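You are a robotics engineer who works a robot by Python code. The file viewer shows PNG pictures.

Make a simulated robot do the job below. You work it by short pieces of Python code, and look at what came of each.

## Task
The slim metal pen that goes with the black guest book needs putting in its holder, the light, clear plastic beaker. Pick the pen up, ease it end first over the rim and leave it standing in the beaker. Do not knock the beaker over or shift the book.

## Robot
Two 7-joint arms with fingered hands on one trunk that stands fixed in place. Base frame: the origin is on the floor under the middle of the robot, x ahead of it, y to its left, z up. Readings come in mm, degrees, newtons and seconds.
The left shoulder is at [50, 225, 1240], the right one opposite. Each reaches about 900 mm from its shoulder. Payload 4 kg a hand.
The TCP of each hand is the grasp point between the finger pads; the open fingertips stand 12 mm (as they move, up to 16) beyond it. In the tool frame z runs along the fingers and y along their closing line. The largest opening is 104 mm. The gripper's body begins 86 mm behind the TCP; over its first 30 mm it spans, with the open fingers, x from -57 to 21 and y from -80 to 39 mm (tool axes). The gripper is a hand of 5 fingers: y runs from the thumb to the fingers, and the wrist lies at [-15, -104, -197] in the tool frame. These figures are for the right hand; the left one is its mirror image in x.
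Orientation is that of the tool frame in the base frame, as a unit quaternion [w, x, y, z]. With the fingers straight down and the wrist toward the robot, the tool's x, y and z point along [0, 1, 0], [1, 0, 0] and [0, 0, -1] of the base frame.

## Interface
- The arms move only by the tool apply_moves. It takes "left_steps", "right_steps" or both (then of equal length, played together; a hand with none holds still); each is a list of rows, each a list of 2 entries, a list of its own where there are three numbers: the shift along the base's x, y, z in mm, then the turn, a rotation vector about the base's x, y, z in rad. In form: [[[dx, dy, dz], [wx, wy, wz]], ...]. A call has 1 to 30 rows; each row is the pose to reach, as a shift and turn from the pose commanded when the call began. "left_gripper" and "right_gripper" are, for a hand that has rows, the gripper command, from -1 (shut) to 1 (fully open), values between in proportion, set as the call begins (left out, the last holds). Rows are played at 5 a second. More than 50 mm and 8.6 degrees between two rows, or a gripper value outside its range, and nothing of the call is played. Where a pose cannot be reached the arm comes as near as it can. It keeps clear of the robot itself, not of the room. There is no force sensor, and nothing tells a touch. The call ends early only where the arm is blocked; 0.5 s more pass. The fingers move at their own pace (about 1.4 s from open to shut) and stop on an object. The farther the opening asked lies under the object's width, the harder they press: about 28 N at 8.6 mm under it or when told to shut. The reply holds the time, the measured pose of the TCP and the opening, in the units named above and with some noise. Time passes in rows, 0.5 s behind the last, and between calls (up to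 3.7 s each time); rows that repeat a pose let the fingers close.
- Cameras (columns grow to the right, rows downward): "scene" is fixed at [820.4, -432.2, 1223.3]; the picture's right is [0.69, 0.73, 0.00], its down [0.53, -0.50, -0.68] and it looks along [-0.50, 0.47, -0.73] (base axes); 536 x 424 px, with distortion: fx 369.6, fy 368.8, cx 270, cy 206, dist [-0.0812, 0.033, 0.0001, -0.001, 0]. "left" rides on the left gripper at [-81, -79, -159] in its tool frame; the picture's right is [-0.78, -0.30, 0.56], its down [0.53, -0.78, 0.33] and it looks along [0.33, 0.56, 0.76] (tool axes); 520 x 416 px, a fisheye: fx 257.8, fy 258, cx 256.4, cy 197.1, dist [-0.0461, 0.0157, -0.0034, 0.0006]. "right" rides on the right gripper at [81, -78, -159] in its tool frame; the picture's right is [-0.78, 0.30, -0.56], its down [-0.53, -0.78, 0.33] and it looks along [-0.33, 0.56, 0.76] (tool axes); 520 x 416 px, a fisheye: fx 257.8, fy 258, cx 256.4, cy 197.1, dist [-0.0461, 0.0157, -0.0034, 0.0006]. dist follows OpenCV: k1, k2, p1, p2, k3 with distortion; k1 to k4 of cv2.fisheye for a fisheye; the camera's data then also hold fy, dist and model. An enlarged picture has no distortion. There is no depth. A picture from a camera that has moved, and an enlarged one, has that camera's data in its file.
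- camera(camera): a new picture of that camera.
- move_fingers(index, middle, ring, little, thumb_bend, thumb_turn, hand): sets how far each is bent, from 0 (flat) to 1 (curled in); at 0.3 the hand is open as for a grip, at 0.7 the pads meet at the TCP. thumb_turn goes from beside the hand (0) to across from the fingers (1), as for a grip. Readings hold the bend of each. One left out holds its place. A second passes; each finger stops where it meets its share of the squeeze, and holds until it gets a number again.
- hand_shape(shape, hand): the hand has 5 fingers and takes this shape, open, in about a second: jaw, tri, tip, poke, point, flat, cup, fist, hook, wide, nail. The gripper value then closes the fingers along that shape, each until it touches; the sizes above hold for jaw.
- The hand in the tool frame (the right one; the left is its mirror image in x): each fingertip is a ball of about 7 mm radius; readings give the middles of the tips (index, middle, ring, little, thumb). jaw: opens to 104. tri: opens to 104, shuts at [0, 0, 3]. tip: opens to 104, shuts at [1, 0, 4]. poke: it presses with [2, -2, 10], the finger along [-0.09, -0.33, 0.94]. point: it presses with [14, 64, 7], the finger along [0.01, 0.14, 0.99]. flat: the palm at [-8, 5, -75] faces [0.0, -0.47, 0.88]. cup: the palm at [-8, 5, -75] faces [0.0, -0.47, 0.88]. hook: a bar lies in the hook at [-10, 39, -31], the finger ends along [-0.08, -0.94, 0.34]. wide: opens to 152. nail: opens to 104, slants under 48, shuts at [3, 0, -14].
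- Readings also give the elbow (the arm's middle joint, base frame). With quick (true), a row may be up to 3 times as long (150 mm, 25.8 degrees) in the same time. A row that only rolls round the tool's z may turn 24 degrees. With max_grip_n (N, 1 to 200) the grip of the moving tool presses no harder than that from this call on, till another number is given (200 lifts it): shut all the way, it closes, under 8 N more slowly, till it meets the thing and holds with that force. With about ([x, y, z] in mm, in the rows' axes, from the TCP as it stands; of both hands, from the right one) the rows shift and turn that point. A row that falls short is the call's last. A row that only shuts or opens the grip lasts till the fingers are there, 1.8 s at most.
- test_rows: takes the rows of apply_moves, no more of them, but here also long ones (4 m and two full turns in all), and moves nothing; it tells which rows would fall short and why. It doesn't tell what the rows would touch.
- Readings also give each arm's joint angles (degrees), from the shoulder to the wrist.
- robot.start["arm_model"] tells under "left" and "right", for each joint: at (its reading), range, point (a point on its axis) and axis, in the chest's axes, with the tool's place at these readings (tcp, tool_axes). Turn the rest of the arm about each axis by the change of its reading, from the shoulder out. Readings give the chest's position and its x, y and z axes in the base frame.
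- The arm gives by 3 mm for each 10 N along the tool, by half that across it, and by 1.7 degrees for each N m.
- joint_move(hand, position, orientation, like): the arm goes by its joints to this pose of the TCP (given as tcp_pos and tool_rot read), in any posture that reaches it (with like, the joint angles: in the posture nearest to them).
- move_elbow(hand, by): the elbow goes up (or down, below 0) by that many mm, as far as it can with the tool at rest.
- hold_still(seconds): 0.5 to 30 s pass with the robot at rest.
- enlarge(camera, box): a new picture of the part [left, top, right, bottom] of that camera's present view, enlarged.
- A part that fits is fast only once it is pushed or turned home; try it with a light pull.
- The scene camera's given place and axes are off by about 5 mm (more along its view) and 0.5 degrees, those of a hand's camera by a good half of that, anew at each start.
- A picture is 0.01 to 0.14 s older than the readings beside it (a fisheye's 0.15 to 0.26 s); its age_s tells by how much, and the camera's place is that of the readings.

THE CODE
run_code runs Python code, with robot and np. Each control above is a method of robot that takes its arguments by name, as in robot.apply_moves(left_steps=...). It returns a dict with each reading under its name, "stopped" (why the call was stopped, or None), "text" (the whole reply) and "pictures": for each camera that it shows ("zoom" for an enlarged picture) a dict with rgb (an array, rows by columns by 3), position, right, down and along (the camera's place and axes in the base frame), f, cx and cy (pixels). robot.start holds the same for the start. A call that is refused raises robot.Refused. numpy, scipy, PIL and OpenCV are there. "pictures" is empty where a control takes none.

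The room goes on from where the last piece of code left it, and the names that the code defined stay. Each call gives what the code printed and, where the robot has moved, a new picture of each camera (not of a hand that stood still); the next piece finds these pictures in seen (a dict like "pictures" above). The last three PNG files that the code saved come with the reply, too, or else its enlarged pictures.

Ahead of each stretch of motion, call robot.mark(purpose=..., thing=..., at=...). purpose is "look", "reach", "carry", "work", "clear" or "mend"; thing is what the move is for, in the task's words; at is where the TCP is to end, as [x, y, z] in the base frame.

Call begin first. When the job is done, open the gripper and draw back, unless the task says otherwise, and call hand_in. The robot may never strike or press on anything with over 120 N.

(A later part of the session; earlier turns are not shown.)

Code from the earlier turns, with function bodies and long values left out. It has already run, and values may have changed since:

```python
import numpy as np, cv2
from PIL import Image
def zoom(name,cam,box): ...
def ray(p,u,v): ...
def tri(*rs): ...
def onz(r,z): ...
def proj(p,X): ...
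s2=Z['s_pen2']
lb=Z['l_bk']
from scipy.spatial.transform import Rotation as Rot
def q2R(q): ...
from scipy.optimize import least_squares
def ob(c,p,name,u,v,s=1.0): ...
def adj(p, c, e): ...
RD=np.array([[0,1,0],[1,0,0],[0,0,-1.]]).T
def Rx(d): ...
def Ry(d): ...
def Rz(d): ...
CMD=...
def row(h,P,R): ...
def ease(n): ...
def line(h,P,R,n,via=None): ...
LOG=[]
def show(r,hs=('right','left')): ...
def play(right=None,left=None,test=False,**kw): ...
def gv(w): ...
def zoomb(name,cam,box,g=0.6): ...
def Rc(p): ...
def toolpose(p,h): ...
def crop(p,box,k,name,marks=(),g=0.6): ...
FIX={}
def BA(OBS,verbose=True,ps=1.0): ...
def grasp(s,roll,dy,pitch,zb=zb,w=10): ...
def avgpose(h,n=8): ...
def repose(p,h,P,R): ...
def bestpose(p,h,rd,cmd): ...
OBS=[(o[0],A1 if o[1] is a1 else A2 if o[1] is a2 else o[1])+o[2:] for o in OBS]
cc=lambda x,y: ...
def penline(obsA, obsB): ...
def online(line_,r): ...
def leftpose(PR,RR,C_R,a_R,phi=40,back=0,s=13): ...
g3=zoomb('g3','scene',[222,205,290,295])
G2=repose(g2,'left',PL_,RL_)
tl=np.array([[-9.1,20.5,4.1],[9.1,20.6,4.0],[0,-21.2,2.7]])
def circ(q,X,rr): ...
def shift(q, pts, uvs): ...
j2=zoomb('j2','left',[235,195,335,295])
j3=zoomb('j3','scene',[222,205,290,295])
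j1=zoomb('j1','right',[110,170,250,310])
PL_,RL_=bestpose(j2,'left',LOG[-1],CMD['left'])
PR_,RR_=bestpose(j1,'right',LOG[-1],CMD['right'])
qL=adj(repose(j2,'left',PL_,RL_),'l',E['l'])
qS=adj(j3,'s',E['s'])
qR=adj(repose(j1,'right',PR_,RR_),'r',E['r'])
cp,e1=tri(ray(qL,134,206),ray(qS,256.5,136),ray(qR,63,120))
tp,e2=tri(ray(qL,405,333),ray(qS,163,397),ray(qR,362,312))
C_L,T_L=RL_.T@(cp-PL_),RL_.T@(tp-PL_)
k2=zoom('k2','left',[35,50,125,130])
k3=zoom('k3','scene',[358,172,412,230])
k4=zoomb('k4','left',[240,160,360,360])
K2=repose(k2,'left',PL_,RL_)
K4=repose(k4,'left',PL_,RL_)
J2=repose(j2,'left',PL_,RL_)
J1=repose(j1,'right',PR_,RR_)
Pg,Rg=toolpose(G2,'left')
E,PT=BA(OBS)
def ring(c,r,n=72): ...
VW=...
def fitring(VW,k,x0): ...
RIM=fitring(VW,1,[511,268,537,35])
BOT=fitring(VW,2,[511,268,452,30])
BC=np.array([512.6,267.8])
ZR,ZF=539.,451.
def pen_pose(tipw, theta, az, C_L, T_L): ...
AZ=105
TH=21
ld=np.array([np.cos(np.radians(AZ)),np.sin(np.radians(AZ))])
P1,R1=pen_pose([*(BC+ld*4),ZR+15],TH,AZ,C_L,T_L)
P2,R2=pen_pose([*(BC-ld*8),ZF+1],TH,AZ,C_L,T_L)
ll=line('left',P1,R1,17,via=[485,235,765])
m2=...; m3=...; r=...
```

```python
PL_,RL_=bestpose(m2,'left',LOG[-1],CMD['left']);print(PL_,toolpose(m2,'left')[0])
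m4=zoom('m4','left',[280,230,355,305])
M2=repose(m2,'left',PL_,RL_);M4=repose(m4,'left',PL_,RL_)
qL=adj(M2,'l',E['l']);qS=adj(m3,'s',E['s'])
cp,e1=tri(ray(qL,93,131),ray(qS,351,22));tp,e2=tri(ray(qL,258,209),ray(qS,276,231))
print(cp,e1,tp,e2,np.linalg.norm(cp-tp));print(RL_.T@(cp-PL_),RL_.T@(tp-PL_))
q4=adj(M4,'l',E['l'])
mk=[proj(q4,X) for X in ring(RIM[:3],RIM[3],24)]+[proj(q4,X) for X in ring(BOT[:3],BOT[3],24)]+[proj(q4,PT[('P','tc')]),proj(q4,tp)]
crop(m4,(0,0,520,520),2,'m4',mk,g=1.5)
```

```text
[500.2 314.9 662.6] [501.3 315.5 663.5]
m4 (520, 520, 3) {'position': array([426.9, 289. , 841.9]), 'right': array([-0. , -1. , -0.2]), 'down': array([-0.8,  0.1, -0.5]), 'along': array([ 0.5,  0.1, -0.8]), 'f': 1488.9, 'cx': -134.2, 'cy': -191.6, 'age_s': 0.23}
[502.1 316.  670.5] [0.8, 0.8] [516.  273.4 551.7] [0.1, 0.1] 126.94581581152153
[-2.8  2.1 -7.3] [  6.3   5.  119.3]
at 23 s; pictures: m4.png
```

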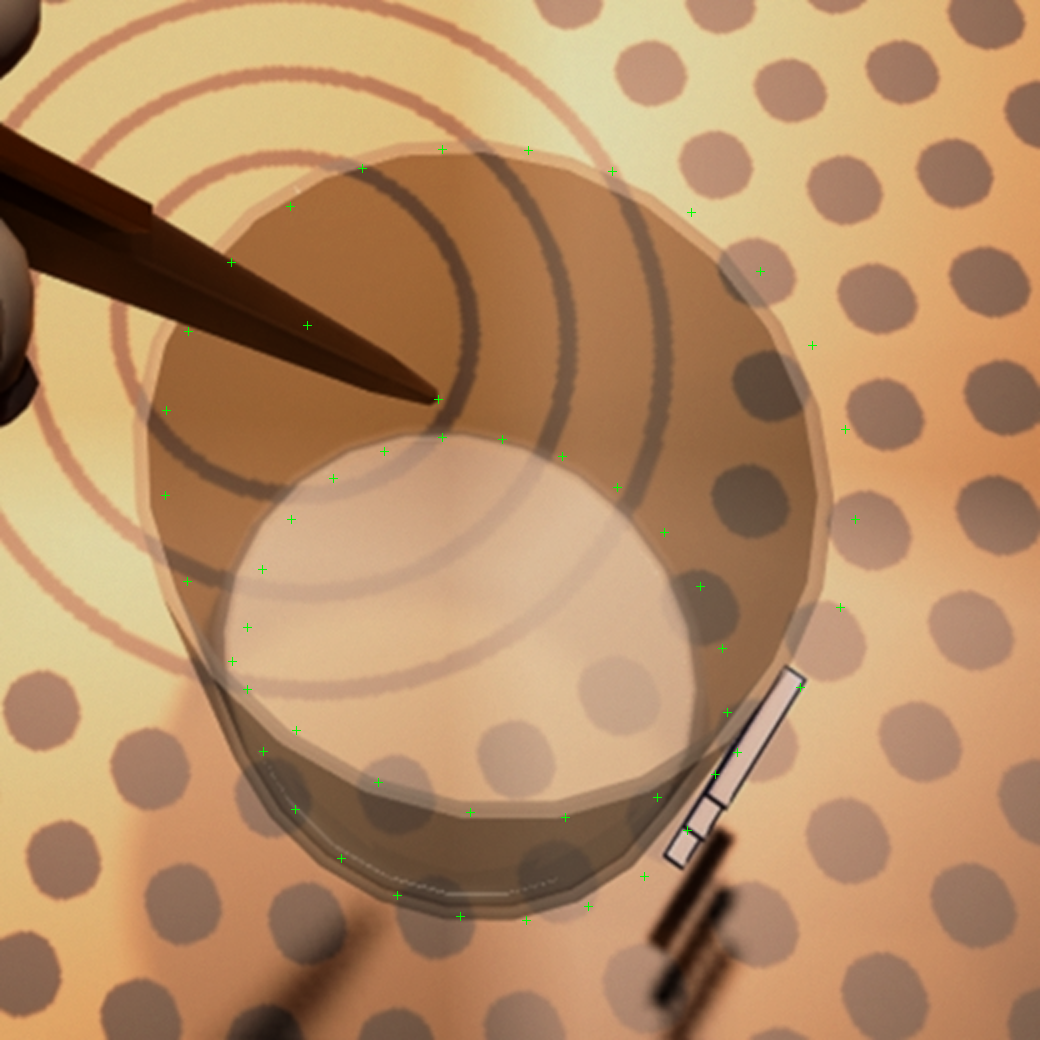

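```python
h=lambda pts:[(x/2-.25,y/2-.25) for x,y in pts]
V4=(q4,h([(135,430),(832,500),(460,141),(510,818),(770,305),(215,255)]),h([(209,645),(707,690),(440,430),(490,920)]))
VS=(adj(k3,'s',E['s']),)+VW[0][1:]
RIM2=fitring([V4,VS],1,RIM);BOT2=fitring([V4,VS],2,BOT)
print('table centre',tri(ray(q4,147.5,162),ray(adj(k3,'s',E['s']),327.5,324)))
def gap(tipw,capw,rim):
    a=(capw-tipw)/np.linalg.norm(capw-tipw)
    Xs=ring(rim[:3],rim[3]-1.2,360);v=Xs-tipw;t=v@a
    d=np.linalg.norm(v-np.outer(t,a),axis=1);i=d.argmin();return round(d[i]-4.6,1),round(127.5-t[i],1)
for d in (6,8,10,12):
    a=(cp-tp)/np.linalg.norm(cp-tp);l2=a[:2]/np.linalg.norm(a[:2])
    t=np.array([*(BOT2[:2]-l2*d),BOT2[2]+.5]);print(d,t,gap(t,t+a*127,RIM2))
```

```text
[513.  269.5 538.   33.4] [ 0.9 -0.5  0.8 -0.5  0.2  0.3  1.1 -1.  -0.  -0.  -0.6 -0.8]
[512.8 270.1 449.6  29.3] [ 1.5  0.1  0.9 -0.7  0.8 -1.5 -0.5 -0.5]
table centre (array([559. , 283.4, 448.1]), [0.3, 0.3])
6 [514.7 264.4 450.1] (np.float64(-0.4), np.float64(32.0))
8 [515.3 262.5 450.1] (np.float64(1.5), np.float64(31.3))
10 [515.9 260.6 450.1] (np.float64(3.4), np.float64(30.6))
12 [516.6 258.7 450.1] (np.float64(5.2), np.float64(29.9))
at 23 s; pictures: none, as the robot has not moved
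```

```python
tgt=np.array([515.2,262.8,450.3])
mid=tgt+[0.4,-1.2,5.5]
Pn=CMD['left'][0]+(mid-tp)
robot.mark(purpose='carry',thing='slim metal pen into the clear plastic beaker',at=[float(a) for a in CMD['left'][0]+(tgt-tp)])
r=play(left=line('left',Pn,R1,9,via=CMD['left'][0]+(mid-tp)*[1,1,.5]))
n2=zoom('n2','left',[235,195,365,325])
n3=zoom('n3','scene',[352,160,422,230])
```

```text
t 25.0 stopped None
left tcp [498.8, 302.7, 565.1] err [ 0.6  0.1 -1.5] rot err [-0.1 -0.3 -0.1] w 1.0
  tips [[-9.4, 9.8, 4.1], [9.3, 6.3, 3.6], [24.7, -5.2, -64.3], [36.6, -5.9, -68.8], [0.7, -9.2, 3.3]] bend [0.67, 0.7, 1.0, 1.0, 0.7, 1.0]
  q [19.5, 39.1, -61.6, 58.0, -2.9, -4.5, 97.9] elbow [151.9, 431.9, 975.4]
n2 (520, 520, 3) {'position': array([425.2, 276.4, 745.3]), 'right': array([-0. , -1. , -0.2]), 'down': array([-0.8,  0.1, -0.5]), 'along': array([ 0.5,  0.1, -0.8]), 'f': 862.7, 'cx': 81.8, 'cy': 7.5, 'age_s': 0.233}
n3 (421, 536, 3) {'position': array([ 820.4, -432.2, 1223.3]), 'right': array([0.7, 0.7, 0. ]), 'down': array([ 0.5, -0.5, -0.7]), 'along': array([-0.5,  0.5, -0.7]), 'f': 2186.0, 'cx': -432.3, 'cy': 276.8, 'age_s': 0.049}
at 25 s; pictures: scene, left, n2.png, n3.png
```

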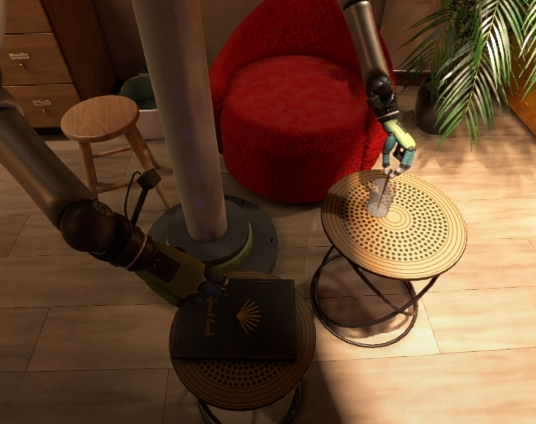

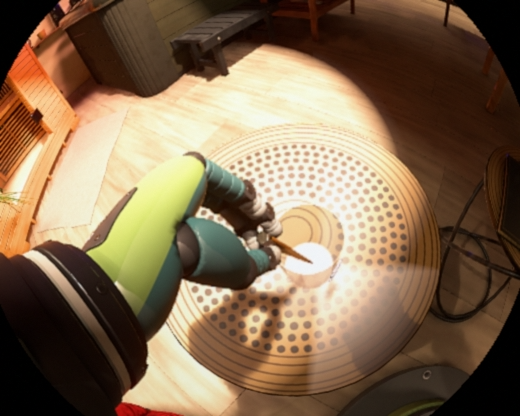

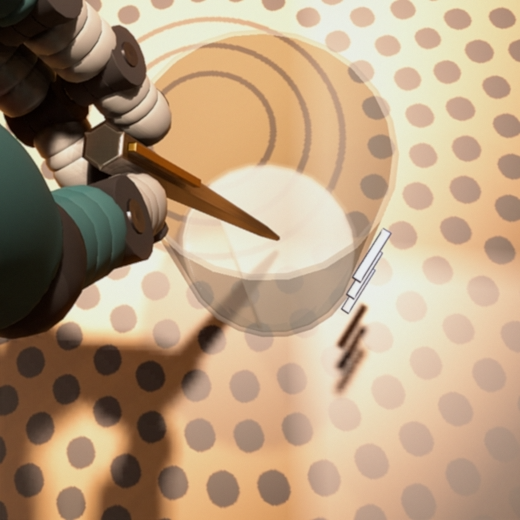

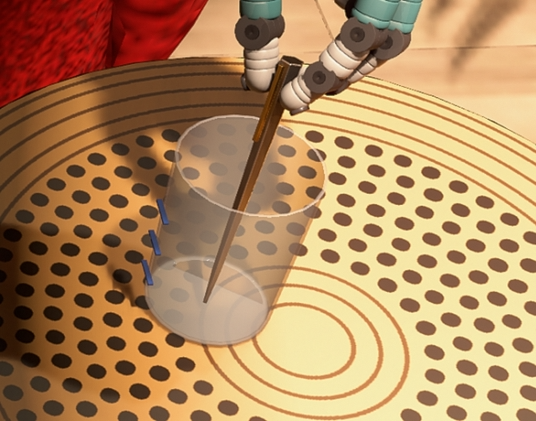

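```python
PL_,RL_=bestpose(n2,'left',LOG[-1],CMD['left']);print(PL_,toolpose(n2,'left')[0])
N2=repose(n2,'left',PL_,RL_);qL=adj(N2,'l',E['l']);qS=adj(n3,'s',E['s'])
cp,e1=tri(ray(qL,103,144),ray(qS,293,61));tp,e2=tri(ray(qL,279,238),ray(qS,205.5,302))
print(cp,e1,tp,e2,np.linalg.norm(cp-tp));print(RL_.T@(cp-PL_),RL_.T@(tp-PL_))
VN=(qL,[(398,155),(255,29),(275,280),(350,60),(180,255),(370,240)],[(357,250),(262,163),(270,337),(200,298)])
RIM3=fitring([VN,VS],1,RIM);BOT3=fitring([VN,VS],2,BOT)
print(gap(tp,cp,RIM3),gap(tp,cp,RIM2))
print('table centre',tri(ray(qL,213,130),ray(qS,304,341.5)))
n4=zoom('n4','left',[280,232,335,287])
crop(n4,(0,0,520,520),1,'n4',[],g=2.5)
print('shadow of tip',onz(ray(qL,275,252),450))
```

```text
[498.8 302.6 566.2] [499.5 302.6 566.8]
[501.8 303.8 574.7] [0.1, 0.1] [514.3 263.7 454. ] [0.4, 0.4] 127.84828464251565
[-3.2  3.1 -7.9] [  9.3   5.3 119.3]
[512.4 269.  538.2  33.5] [-0.5  0.7 -0.1  0.4  0.7  0.4  0.4 -0.3 -0.4  0.2 -1.  -0.5]
[512.7 267.5 451.4  28.9] [-0.   0.3  0.5 -0.2 -0.2 -0.  -0.2 -0.2]
(np.float64(3.6), np.float64(35.5)) (np.float64(3.8), np.float64(35.6))
table centre (array([558.6, 281. , 448.9]), [1.2, 1.2])
n4 (520, 520, 3) {'position': array([425.2, 276.4, 745.3]), 'right': array([-0. , -1. , -0.2]), 'down': array([-0.8,  0.1, -0.5]), 'along': array([ 0.5,  0.1, -0.8]), 'f': 1939.8, 'cx': -152.1, 'cy': -241.5, 'age_s': 0.233}
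shadow of tip [510.6 265.3 450. ]
at 25 s; pictures: n4.png
```

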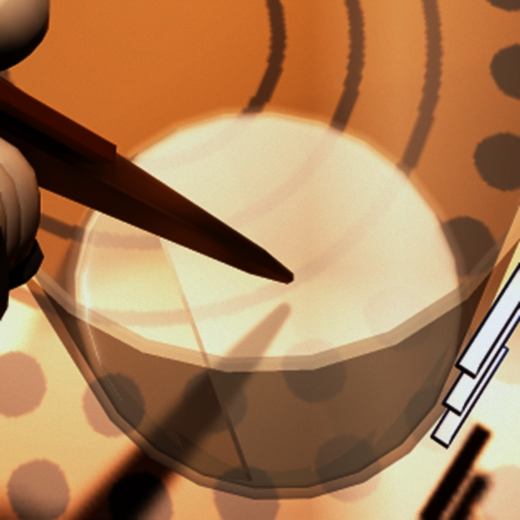

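```python
l2=(cp-tp)[:2];l2/=np.linalg.norm(l2)
Pf=CMD['left'][0]+[*(l2*1.6),-3.6]
robot.mark(purpose='carry',thing='slim metal pen into the clear plastic beaker',at=[float(a) for a in Pf])
r=play(left=line('left',Pf,R1,2))
robot.mark(purpose='clear',thing='slim metal pen (let go in the beaker)',at=[float(a) for a in Pf])
r=play(left=[(Pf,R1)]*2,left_gripper=gv(34))
o2=zoom('o2','left',[235,195,365,325])
o3=zoom('o3','scene',[352,160,422,230])
```

```text
t 25.7 stopped None
left tcp [498.3, 303.5, 562.8] err [ 0.6 -0.6 -0.2] rot err [-0.  -0.3 -0.1] w 1.0
  tips [[-9.4, 9.8, 4.1], [9.3, 6.3, 3.6], [24.7, -5.2, -64.3], [36.6, -5.9, -68.8], [0.7, -9.2, 3.3]] bend [0.67, 0.7, 1.0, 1.0, 0.7, 1.0]
  q [19.3, 38.7, -61.1, 57.1, -3.2, -4.0, 97.7] elbow [149.1, 430.5, 976.7]
t 27.6 stopped None
left tcp [498.3, 303.4, 562.5] err [ 0.6 -0.7 -0.5] rot err [-0.  -0.3 -0.1] w 31.9
  tips [[-9.5, 24.0, 4.4], [9.0, 24.2, 4.3], [25.4, -6.5, -56.3], [36.6, -9.2, -63.0], [-0.3, -25.1, 2.5]] bend [0.56, 0.57, 0.95, 0.96, 0.58, 1.0]
  q [19.3, 38.6, -61.1, 57.0, -3.2, -4.0, 97.7] elbow [149.1, 430.5, 976.7]
o2 (520, 520, 3) {'position': array([425.7, 277.6, 742.2]), 'right': array([-0. , -1. , -0.2]), 'down': array([-0.8,  0.1, -0.5]), 'along': array([ 0.5,  0.1, -0.8]), 'f': 862.7, 'cx': 81.8, 'cy': 7.5, 'age_s': 0.237}
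o3 (421, 536, 3) {'position': array([ 820.4, -432.2, 1223.3]), 'right': array([0.7, 0.7, 0. ]), 'down': array([ 0.5, -0.5, -0.7]), 'along': array([-0.5,  0.5, -0.7]), 'f': 2186.0, 'cx': -432.3, 'cy': 276.8, 'age_s': 0.02}
at 28 s; pictures: scene, left, o2.png, o3.png
```

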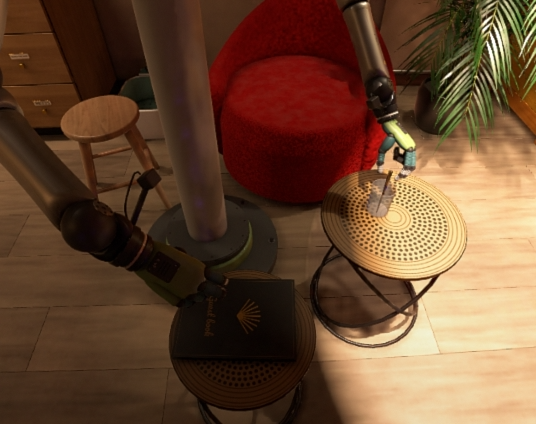

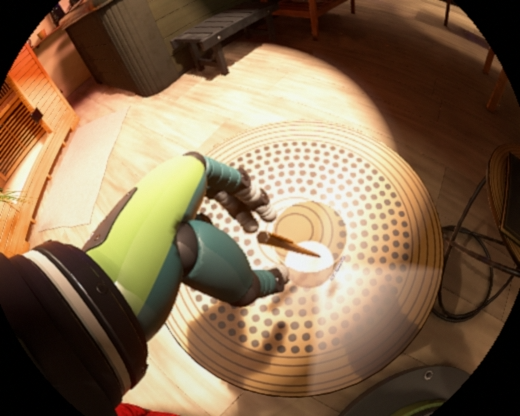

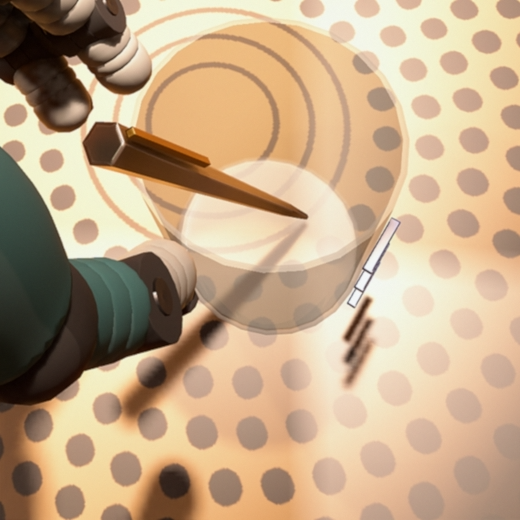

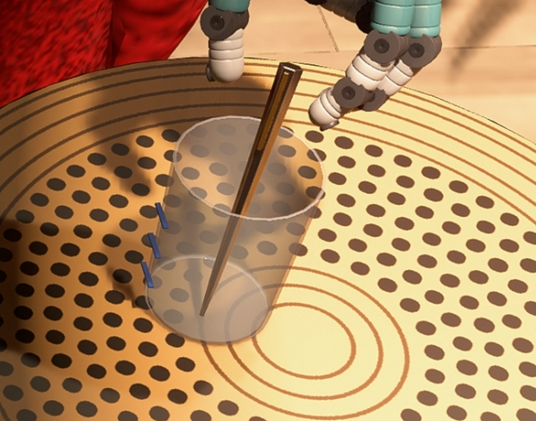

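```python
Pe=Pf+np.array([-25,25,150])
robot.mark(purpose='clear',thing='slim metal pen and beaker (hand draws back)',at=[float(a) for a in Pe])
r=play(left=line('left',Pe,R1,8,via=Pf+[-3,10,70]),left_gripper=gv(70))
p2=zoom('p2','left',[255,215,365,325])
p3=zoom('p3','scene',[352,160,422,230])
p4=zoomb('p4','scene',[160,265,325,415])
```

```text
t 29.6 stopped None
left tcp [473.7, 330.0, 714.2] err [1.  0.9 1.2] rot err [-0.1 -0.2  0.2] w 67.6
  tips [[-9.4, 41.9, 3.8], [8.5, 42.7, 4.3], [25.4, -6.5, -56.3], [35.6, -8.1, -61.9], [0.1, -43.1, 3.3]] bend [0.43, 0.43, 0.95, 0.96, 0.45, 0.99]
  q [25.1, 64.5, -69.9, 94.1, 7.1, -18.9, 102.2] elbow [126.8, 533.4, 1091.3]
p2 (520, 520, 3) {'position': array([400.1, 302.4, 892.9]), 'right': array([-0. , -1. , -0.2]), 'down': array([-0.8,  0.1, -0.5]), 'along': array([ 0.5,  0.1, -0.8]), 'f': 992.1, 'cx': 12.4, 'cy': -69.3, 'age_s': 0.207}
p3 (421, 536, 3) {'position': array([ 820.4, -432.2, 1223.3]), 'right': array([0.7, 0.7, 0. ]), 'down': array([ 0.5, -0.5, -0.7]), 'along': array([-0.5,  0.5, -0.7]), 'f': 2186.0, 'cx': -432.3, 'cy': 276.8, 'age_s': 0.023}
p4 (421, 536, 3) {'position': array([ 820.4, -432.2, 1223.3]), 'right': array([0.7, 0.7, 0. ]), 'down': array([ 0.5, -0.5, -0.7]), 'along': array([-0.5,  0.5, -0.7]), 'f': 995.9, 'cx': 344.1, 'cy': -159.7, 'age_s': 0.023}
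at 30 s; pictures: scene, left, p2.png, p3.png, p4.png
```

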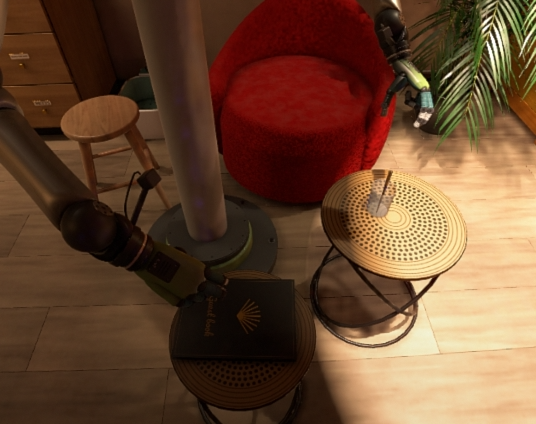

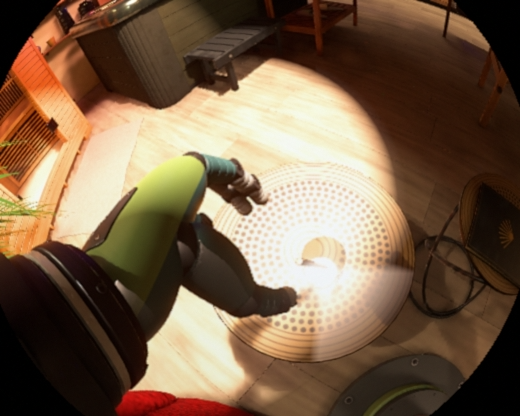

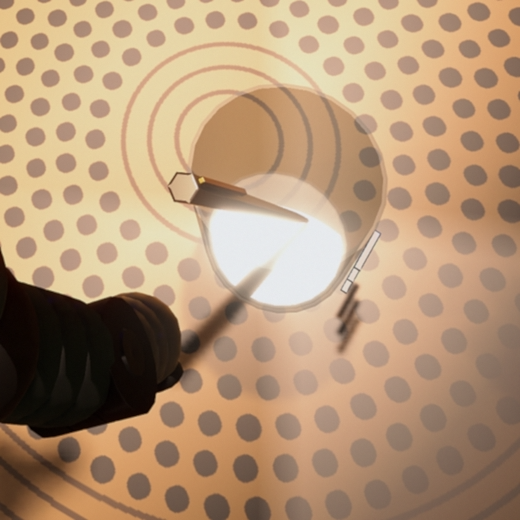

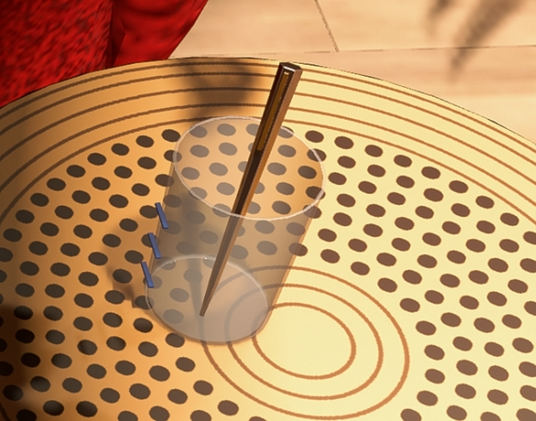

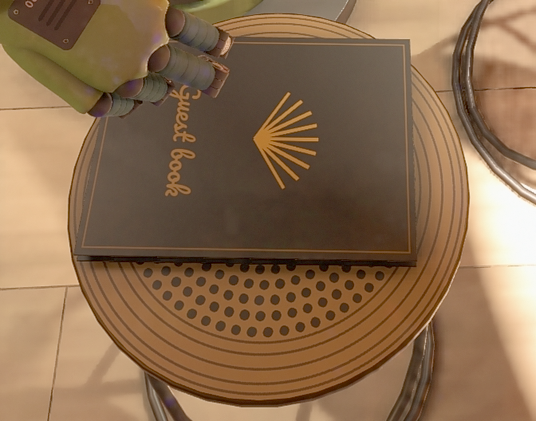

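```python
PL_,RL_=bestpose(p2,'left',LOG[-1],CMD['left']);qL=adj(repose(p2,'left',PL_,RL_),'l',E['l']);qS=adj(p3,'s',E['s'])
cp,e1=tri(ray(qL,183,187),ray(qS,290,66));tp,e2=tri(ray(qL,307,219),ray(qS,202,315))
print(cp,e1,tp,e2,np.linalg.norm(cp-tp),'lean',np.degrees(np.arccos((cp-tp)[2]/np.linalg.norm(cp-tp))))
q=adj(p4,'s',E['s'])
for n in ('fan','fan1','fan9','c2','c3','c4'): print(n,proj(q,PT[('K',n)]))
k5=zoom('k5','scene',[358,172,412,230]);s2b=zoom('s2b','scene',[190,285,255,355])
Image.fromarray(np.dstack([k3['rgb'].mean(2),k5['rgb'].mean(2),k5['rgb'].mean(2)]).astype(np.uint8)).resize((1072,842)).save('cmp1.png')
Image.fromarray((255*(np.dstack([s2['rgb'].mean(2),s2b['rgb'].mean(2),s2b['rgb'].mean(2)])/255)**.5).astype(np.uint8)).save('cmp2.png')
```

```text
[501.4 305.4 570.7] [0.9, 0.9] [519.1 255.6 454.7] [0.5, 0.5] 127.41943790347476 lean 24.546161687770393
fan [253.6 138.7]
fan1 [289.4  92.7]
fan9 [283.8 188.2]
c2 [ 81.8 247.2]
c3 [402.6  44.7]
c4 [410.3 253.6]
k5 (421, 536, 3) {'position': array([ 820.4, -432.2, 1223.3]), 'right': array([0.7, 0.7, 0. ]), 'down': array([ 0.5, -0.5, -0.7]), 'along': array([-0.5,  0.5, -0.7]), 'f': 2643.4, 'cx': -562.8, 'cy': 246.7, 'age_s': 0.023}
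s2b (421, 536, 3) {'position': array([ 820.4, -432.2, 1223.3]), 'right': array([0.7, 0.7, 0. ]), 'down': array([ 0.5, -0.5, -0.7]), 'along': array([-0.5,  0.5, -0.7]), 'f': 2154.3, 'cx': 548.3, 'cy': -463.0, 'age_s': 0.023}
at 30 s; pictures: s2b.png, cmp1.png, cmp2.png
```

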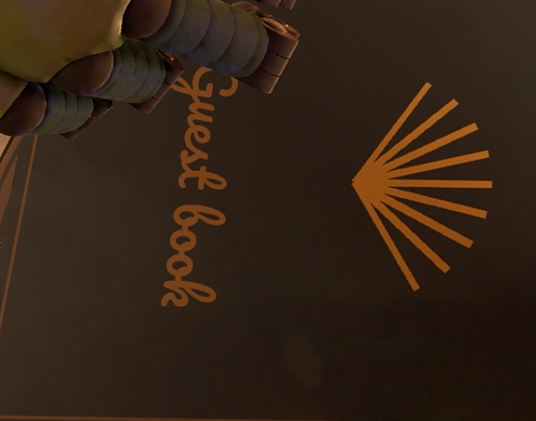

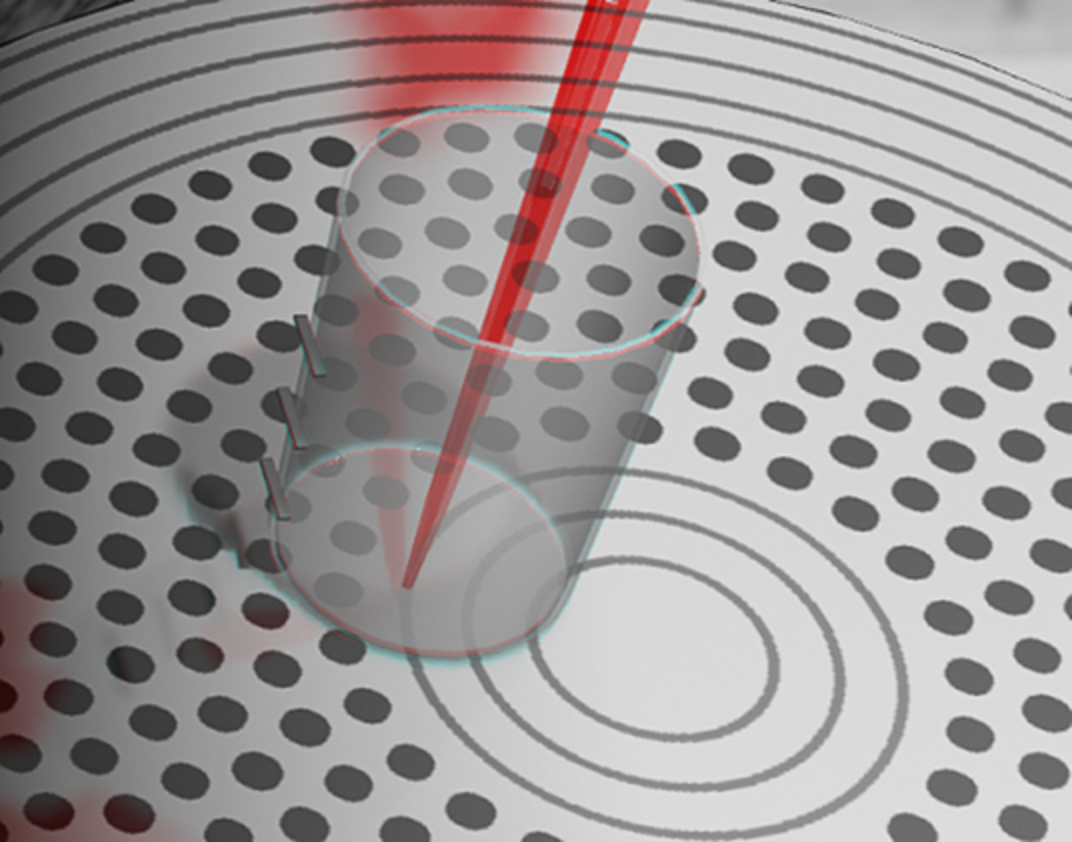

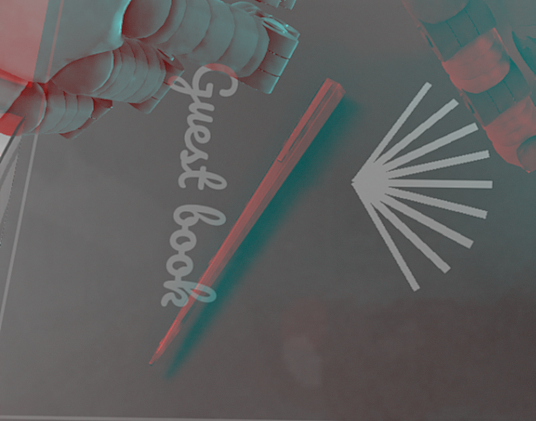

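Request:
hand_in()

```text
Handed in.
```

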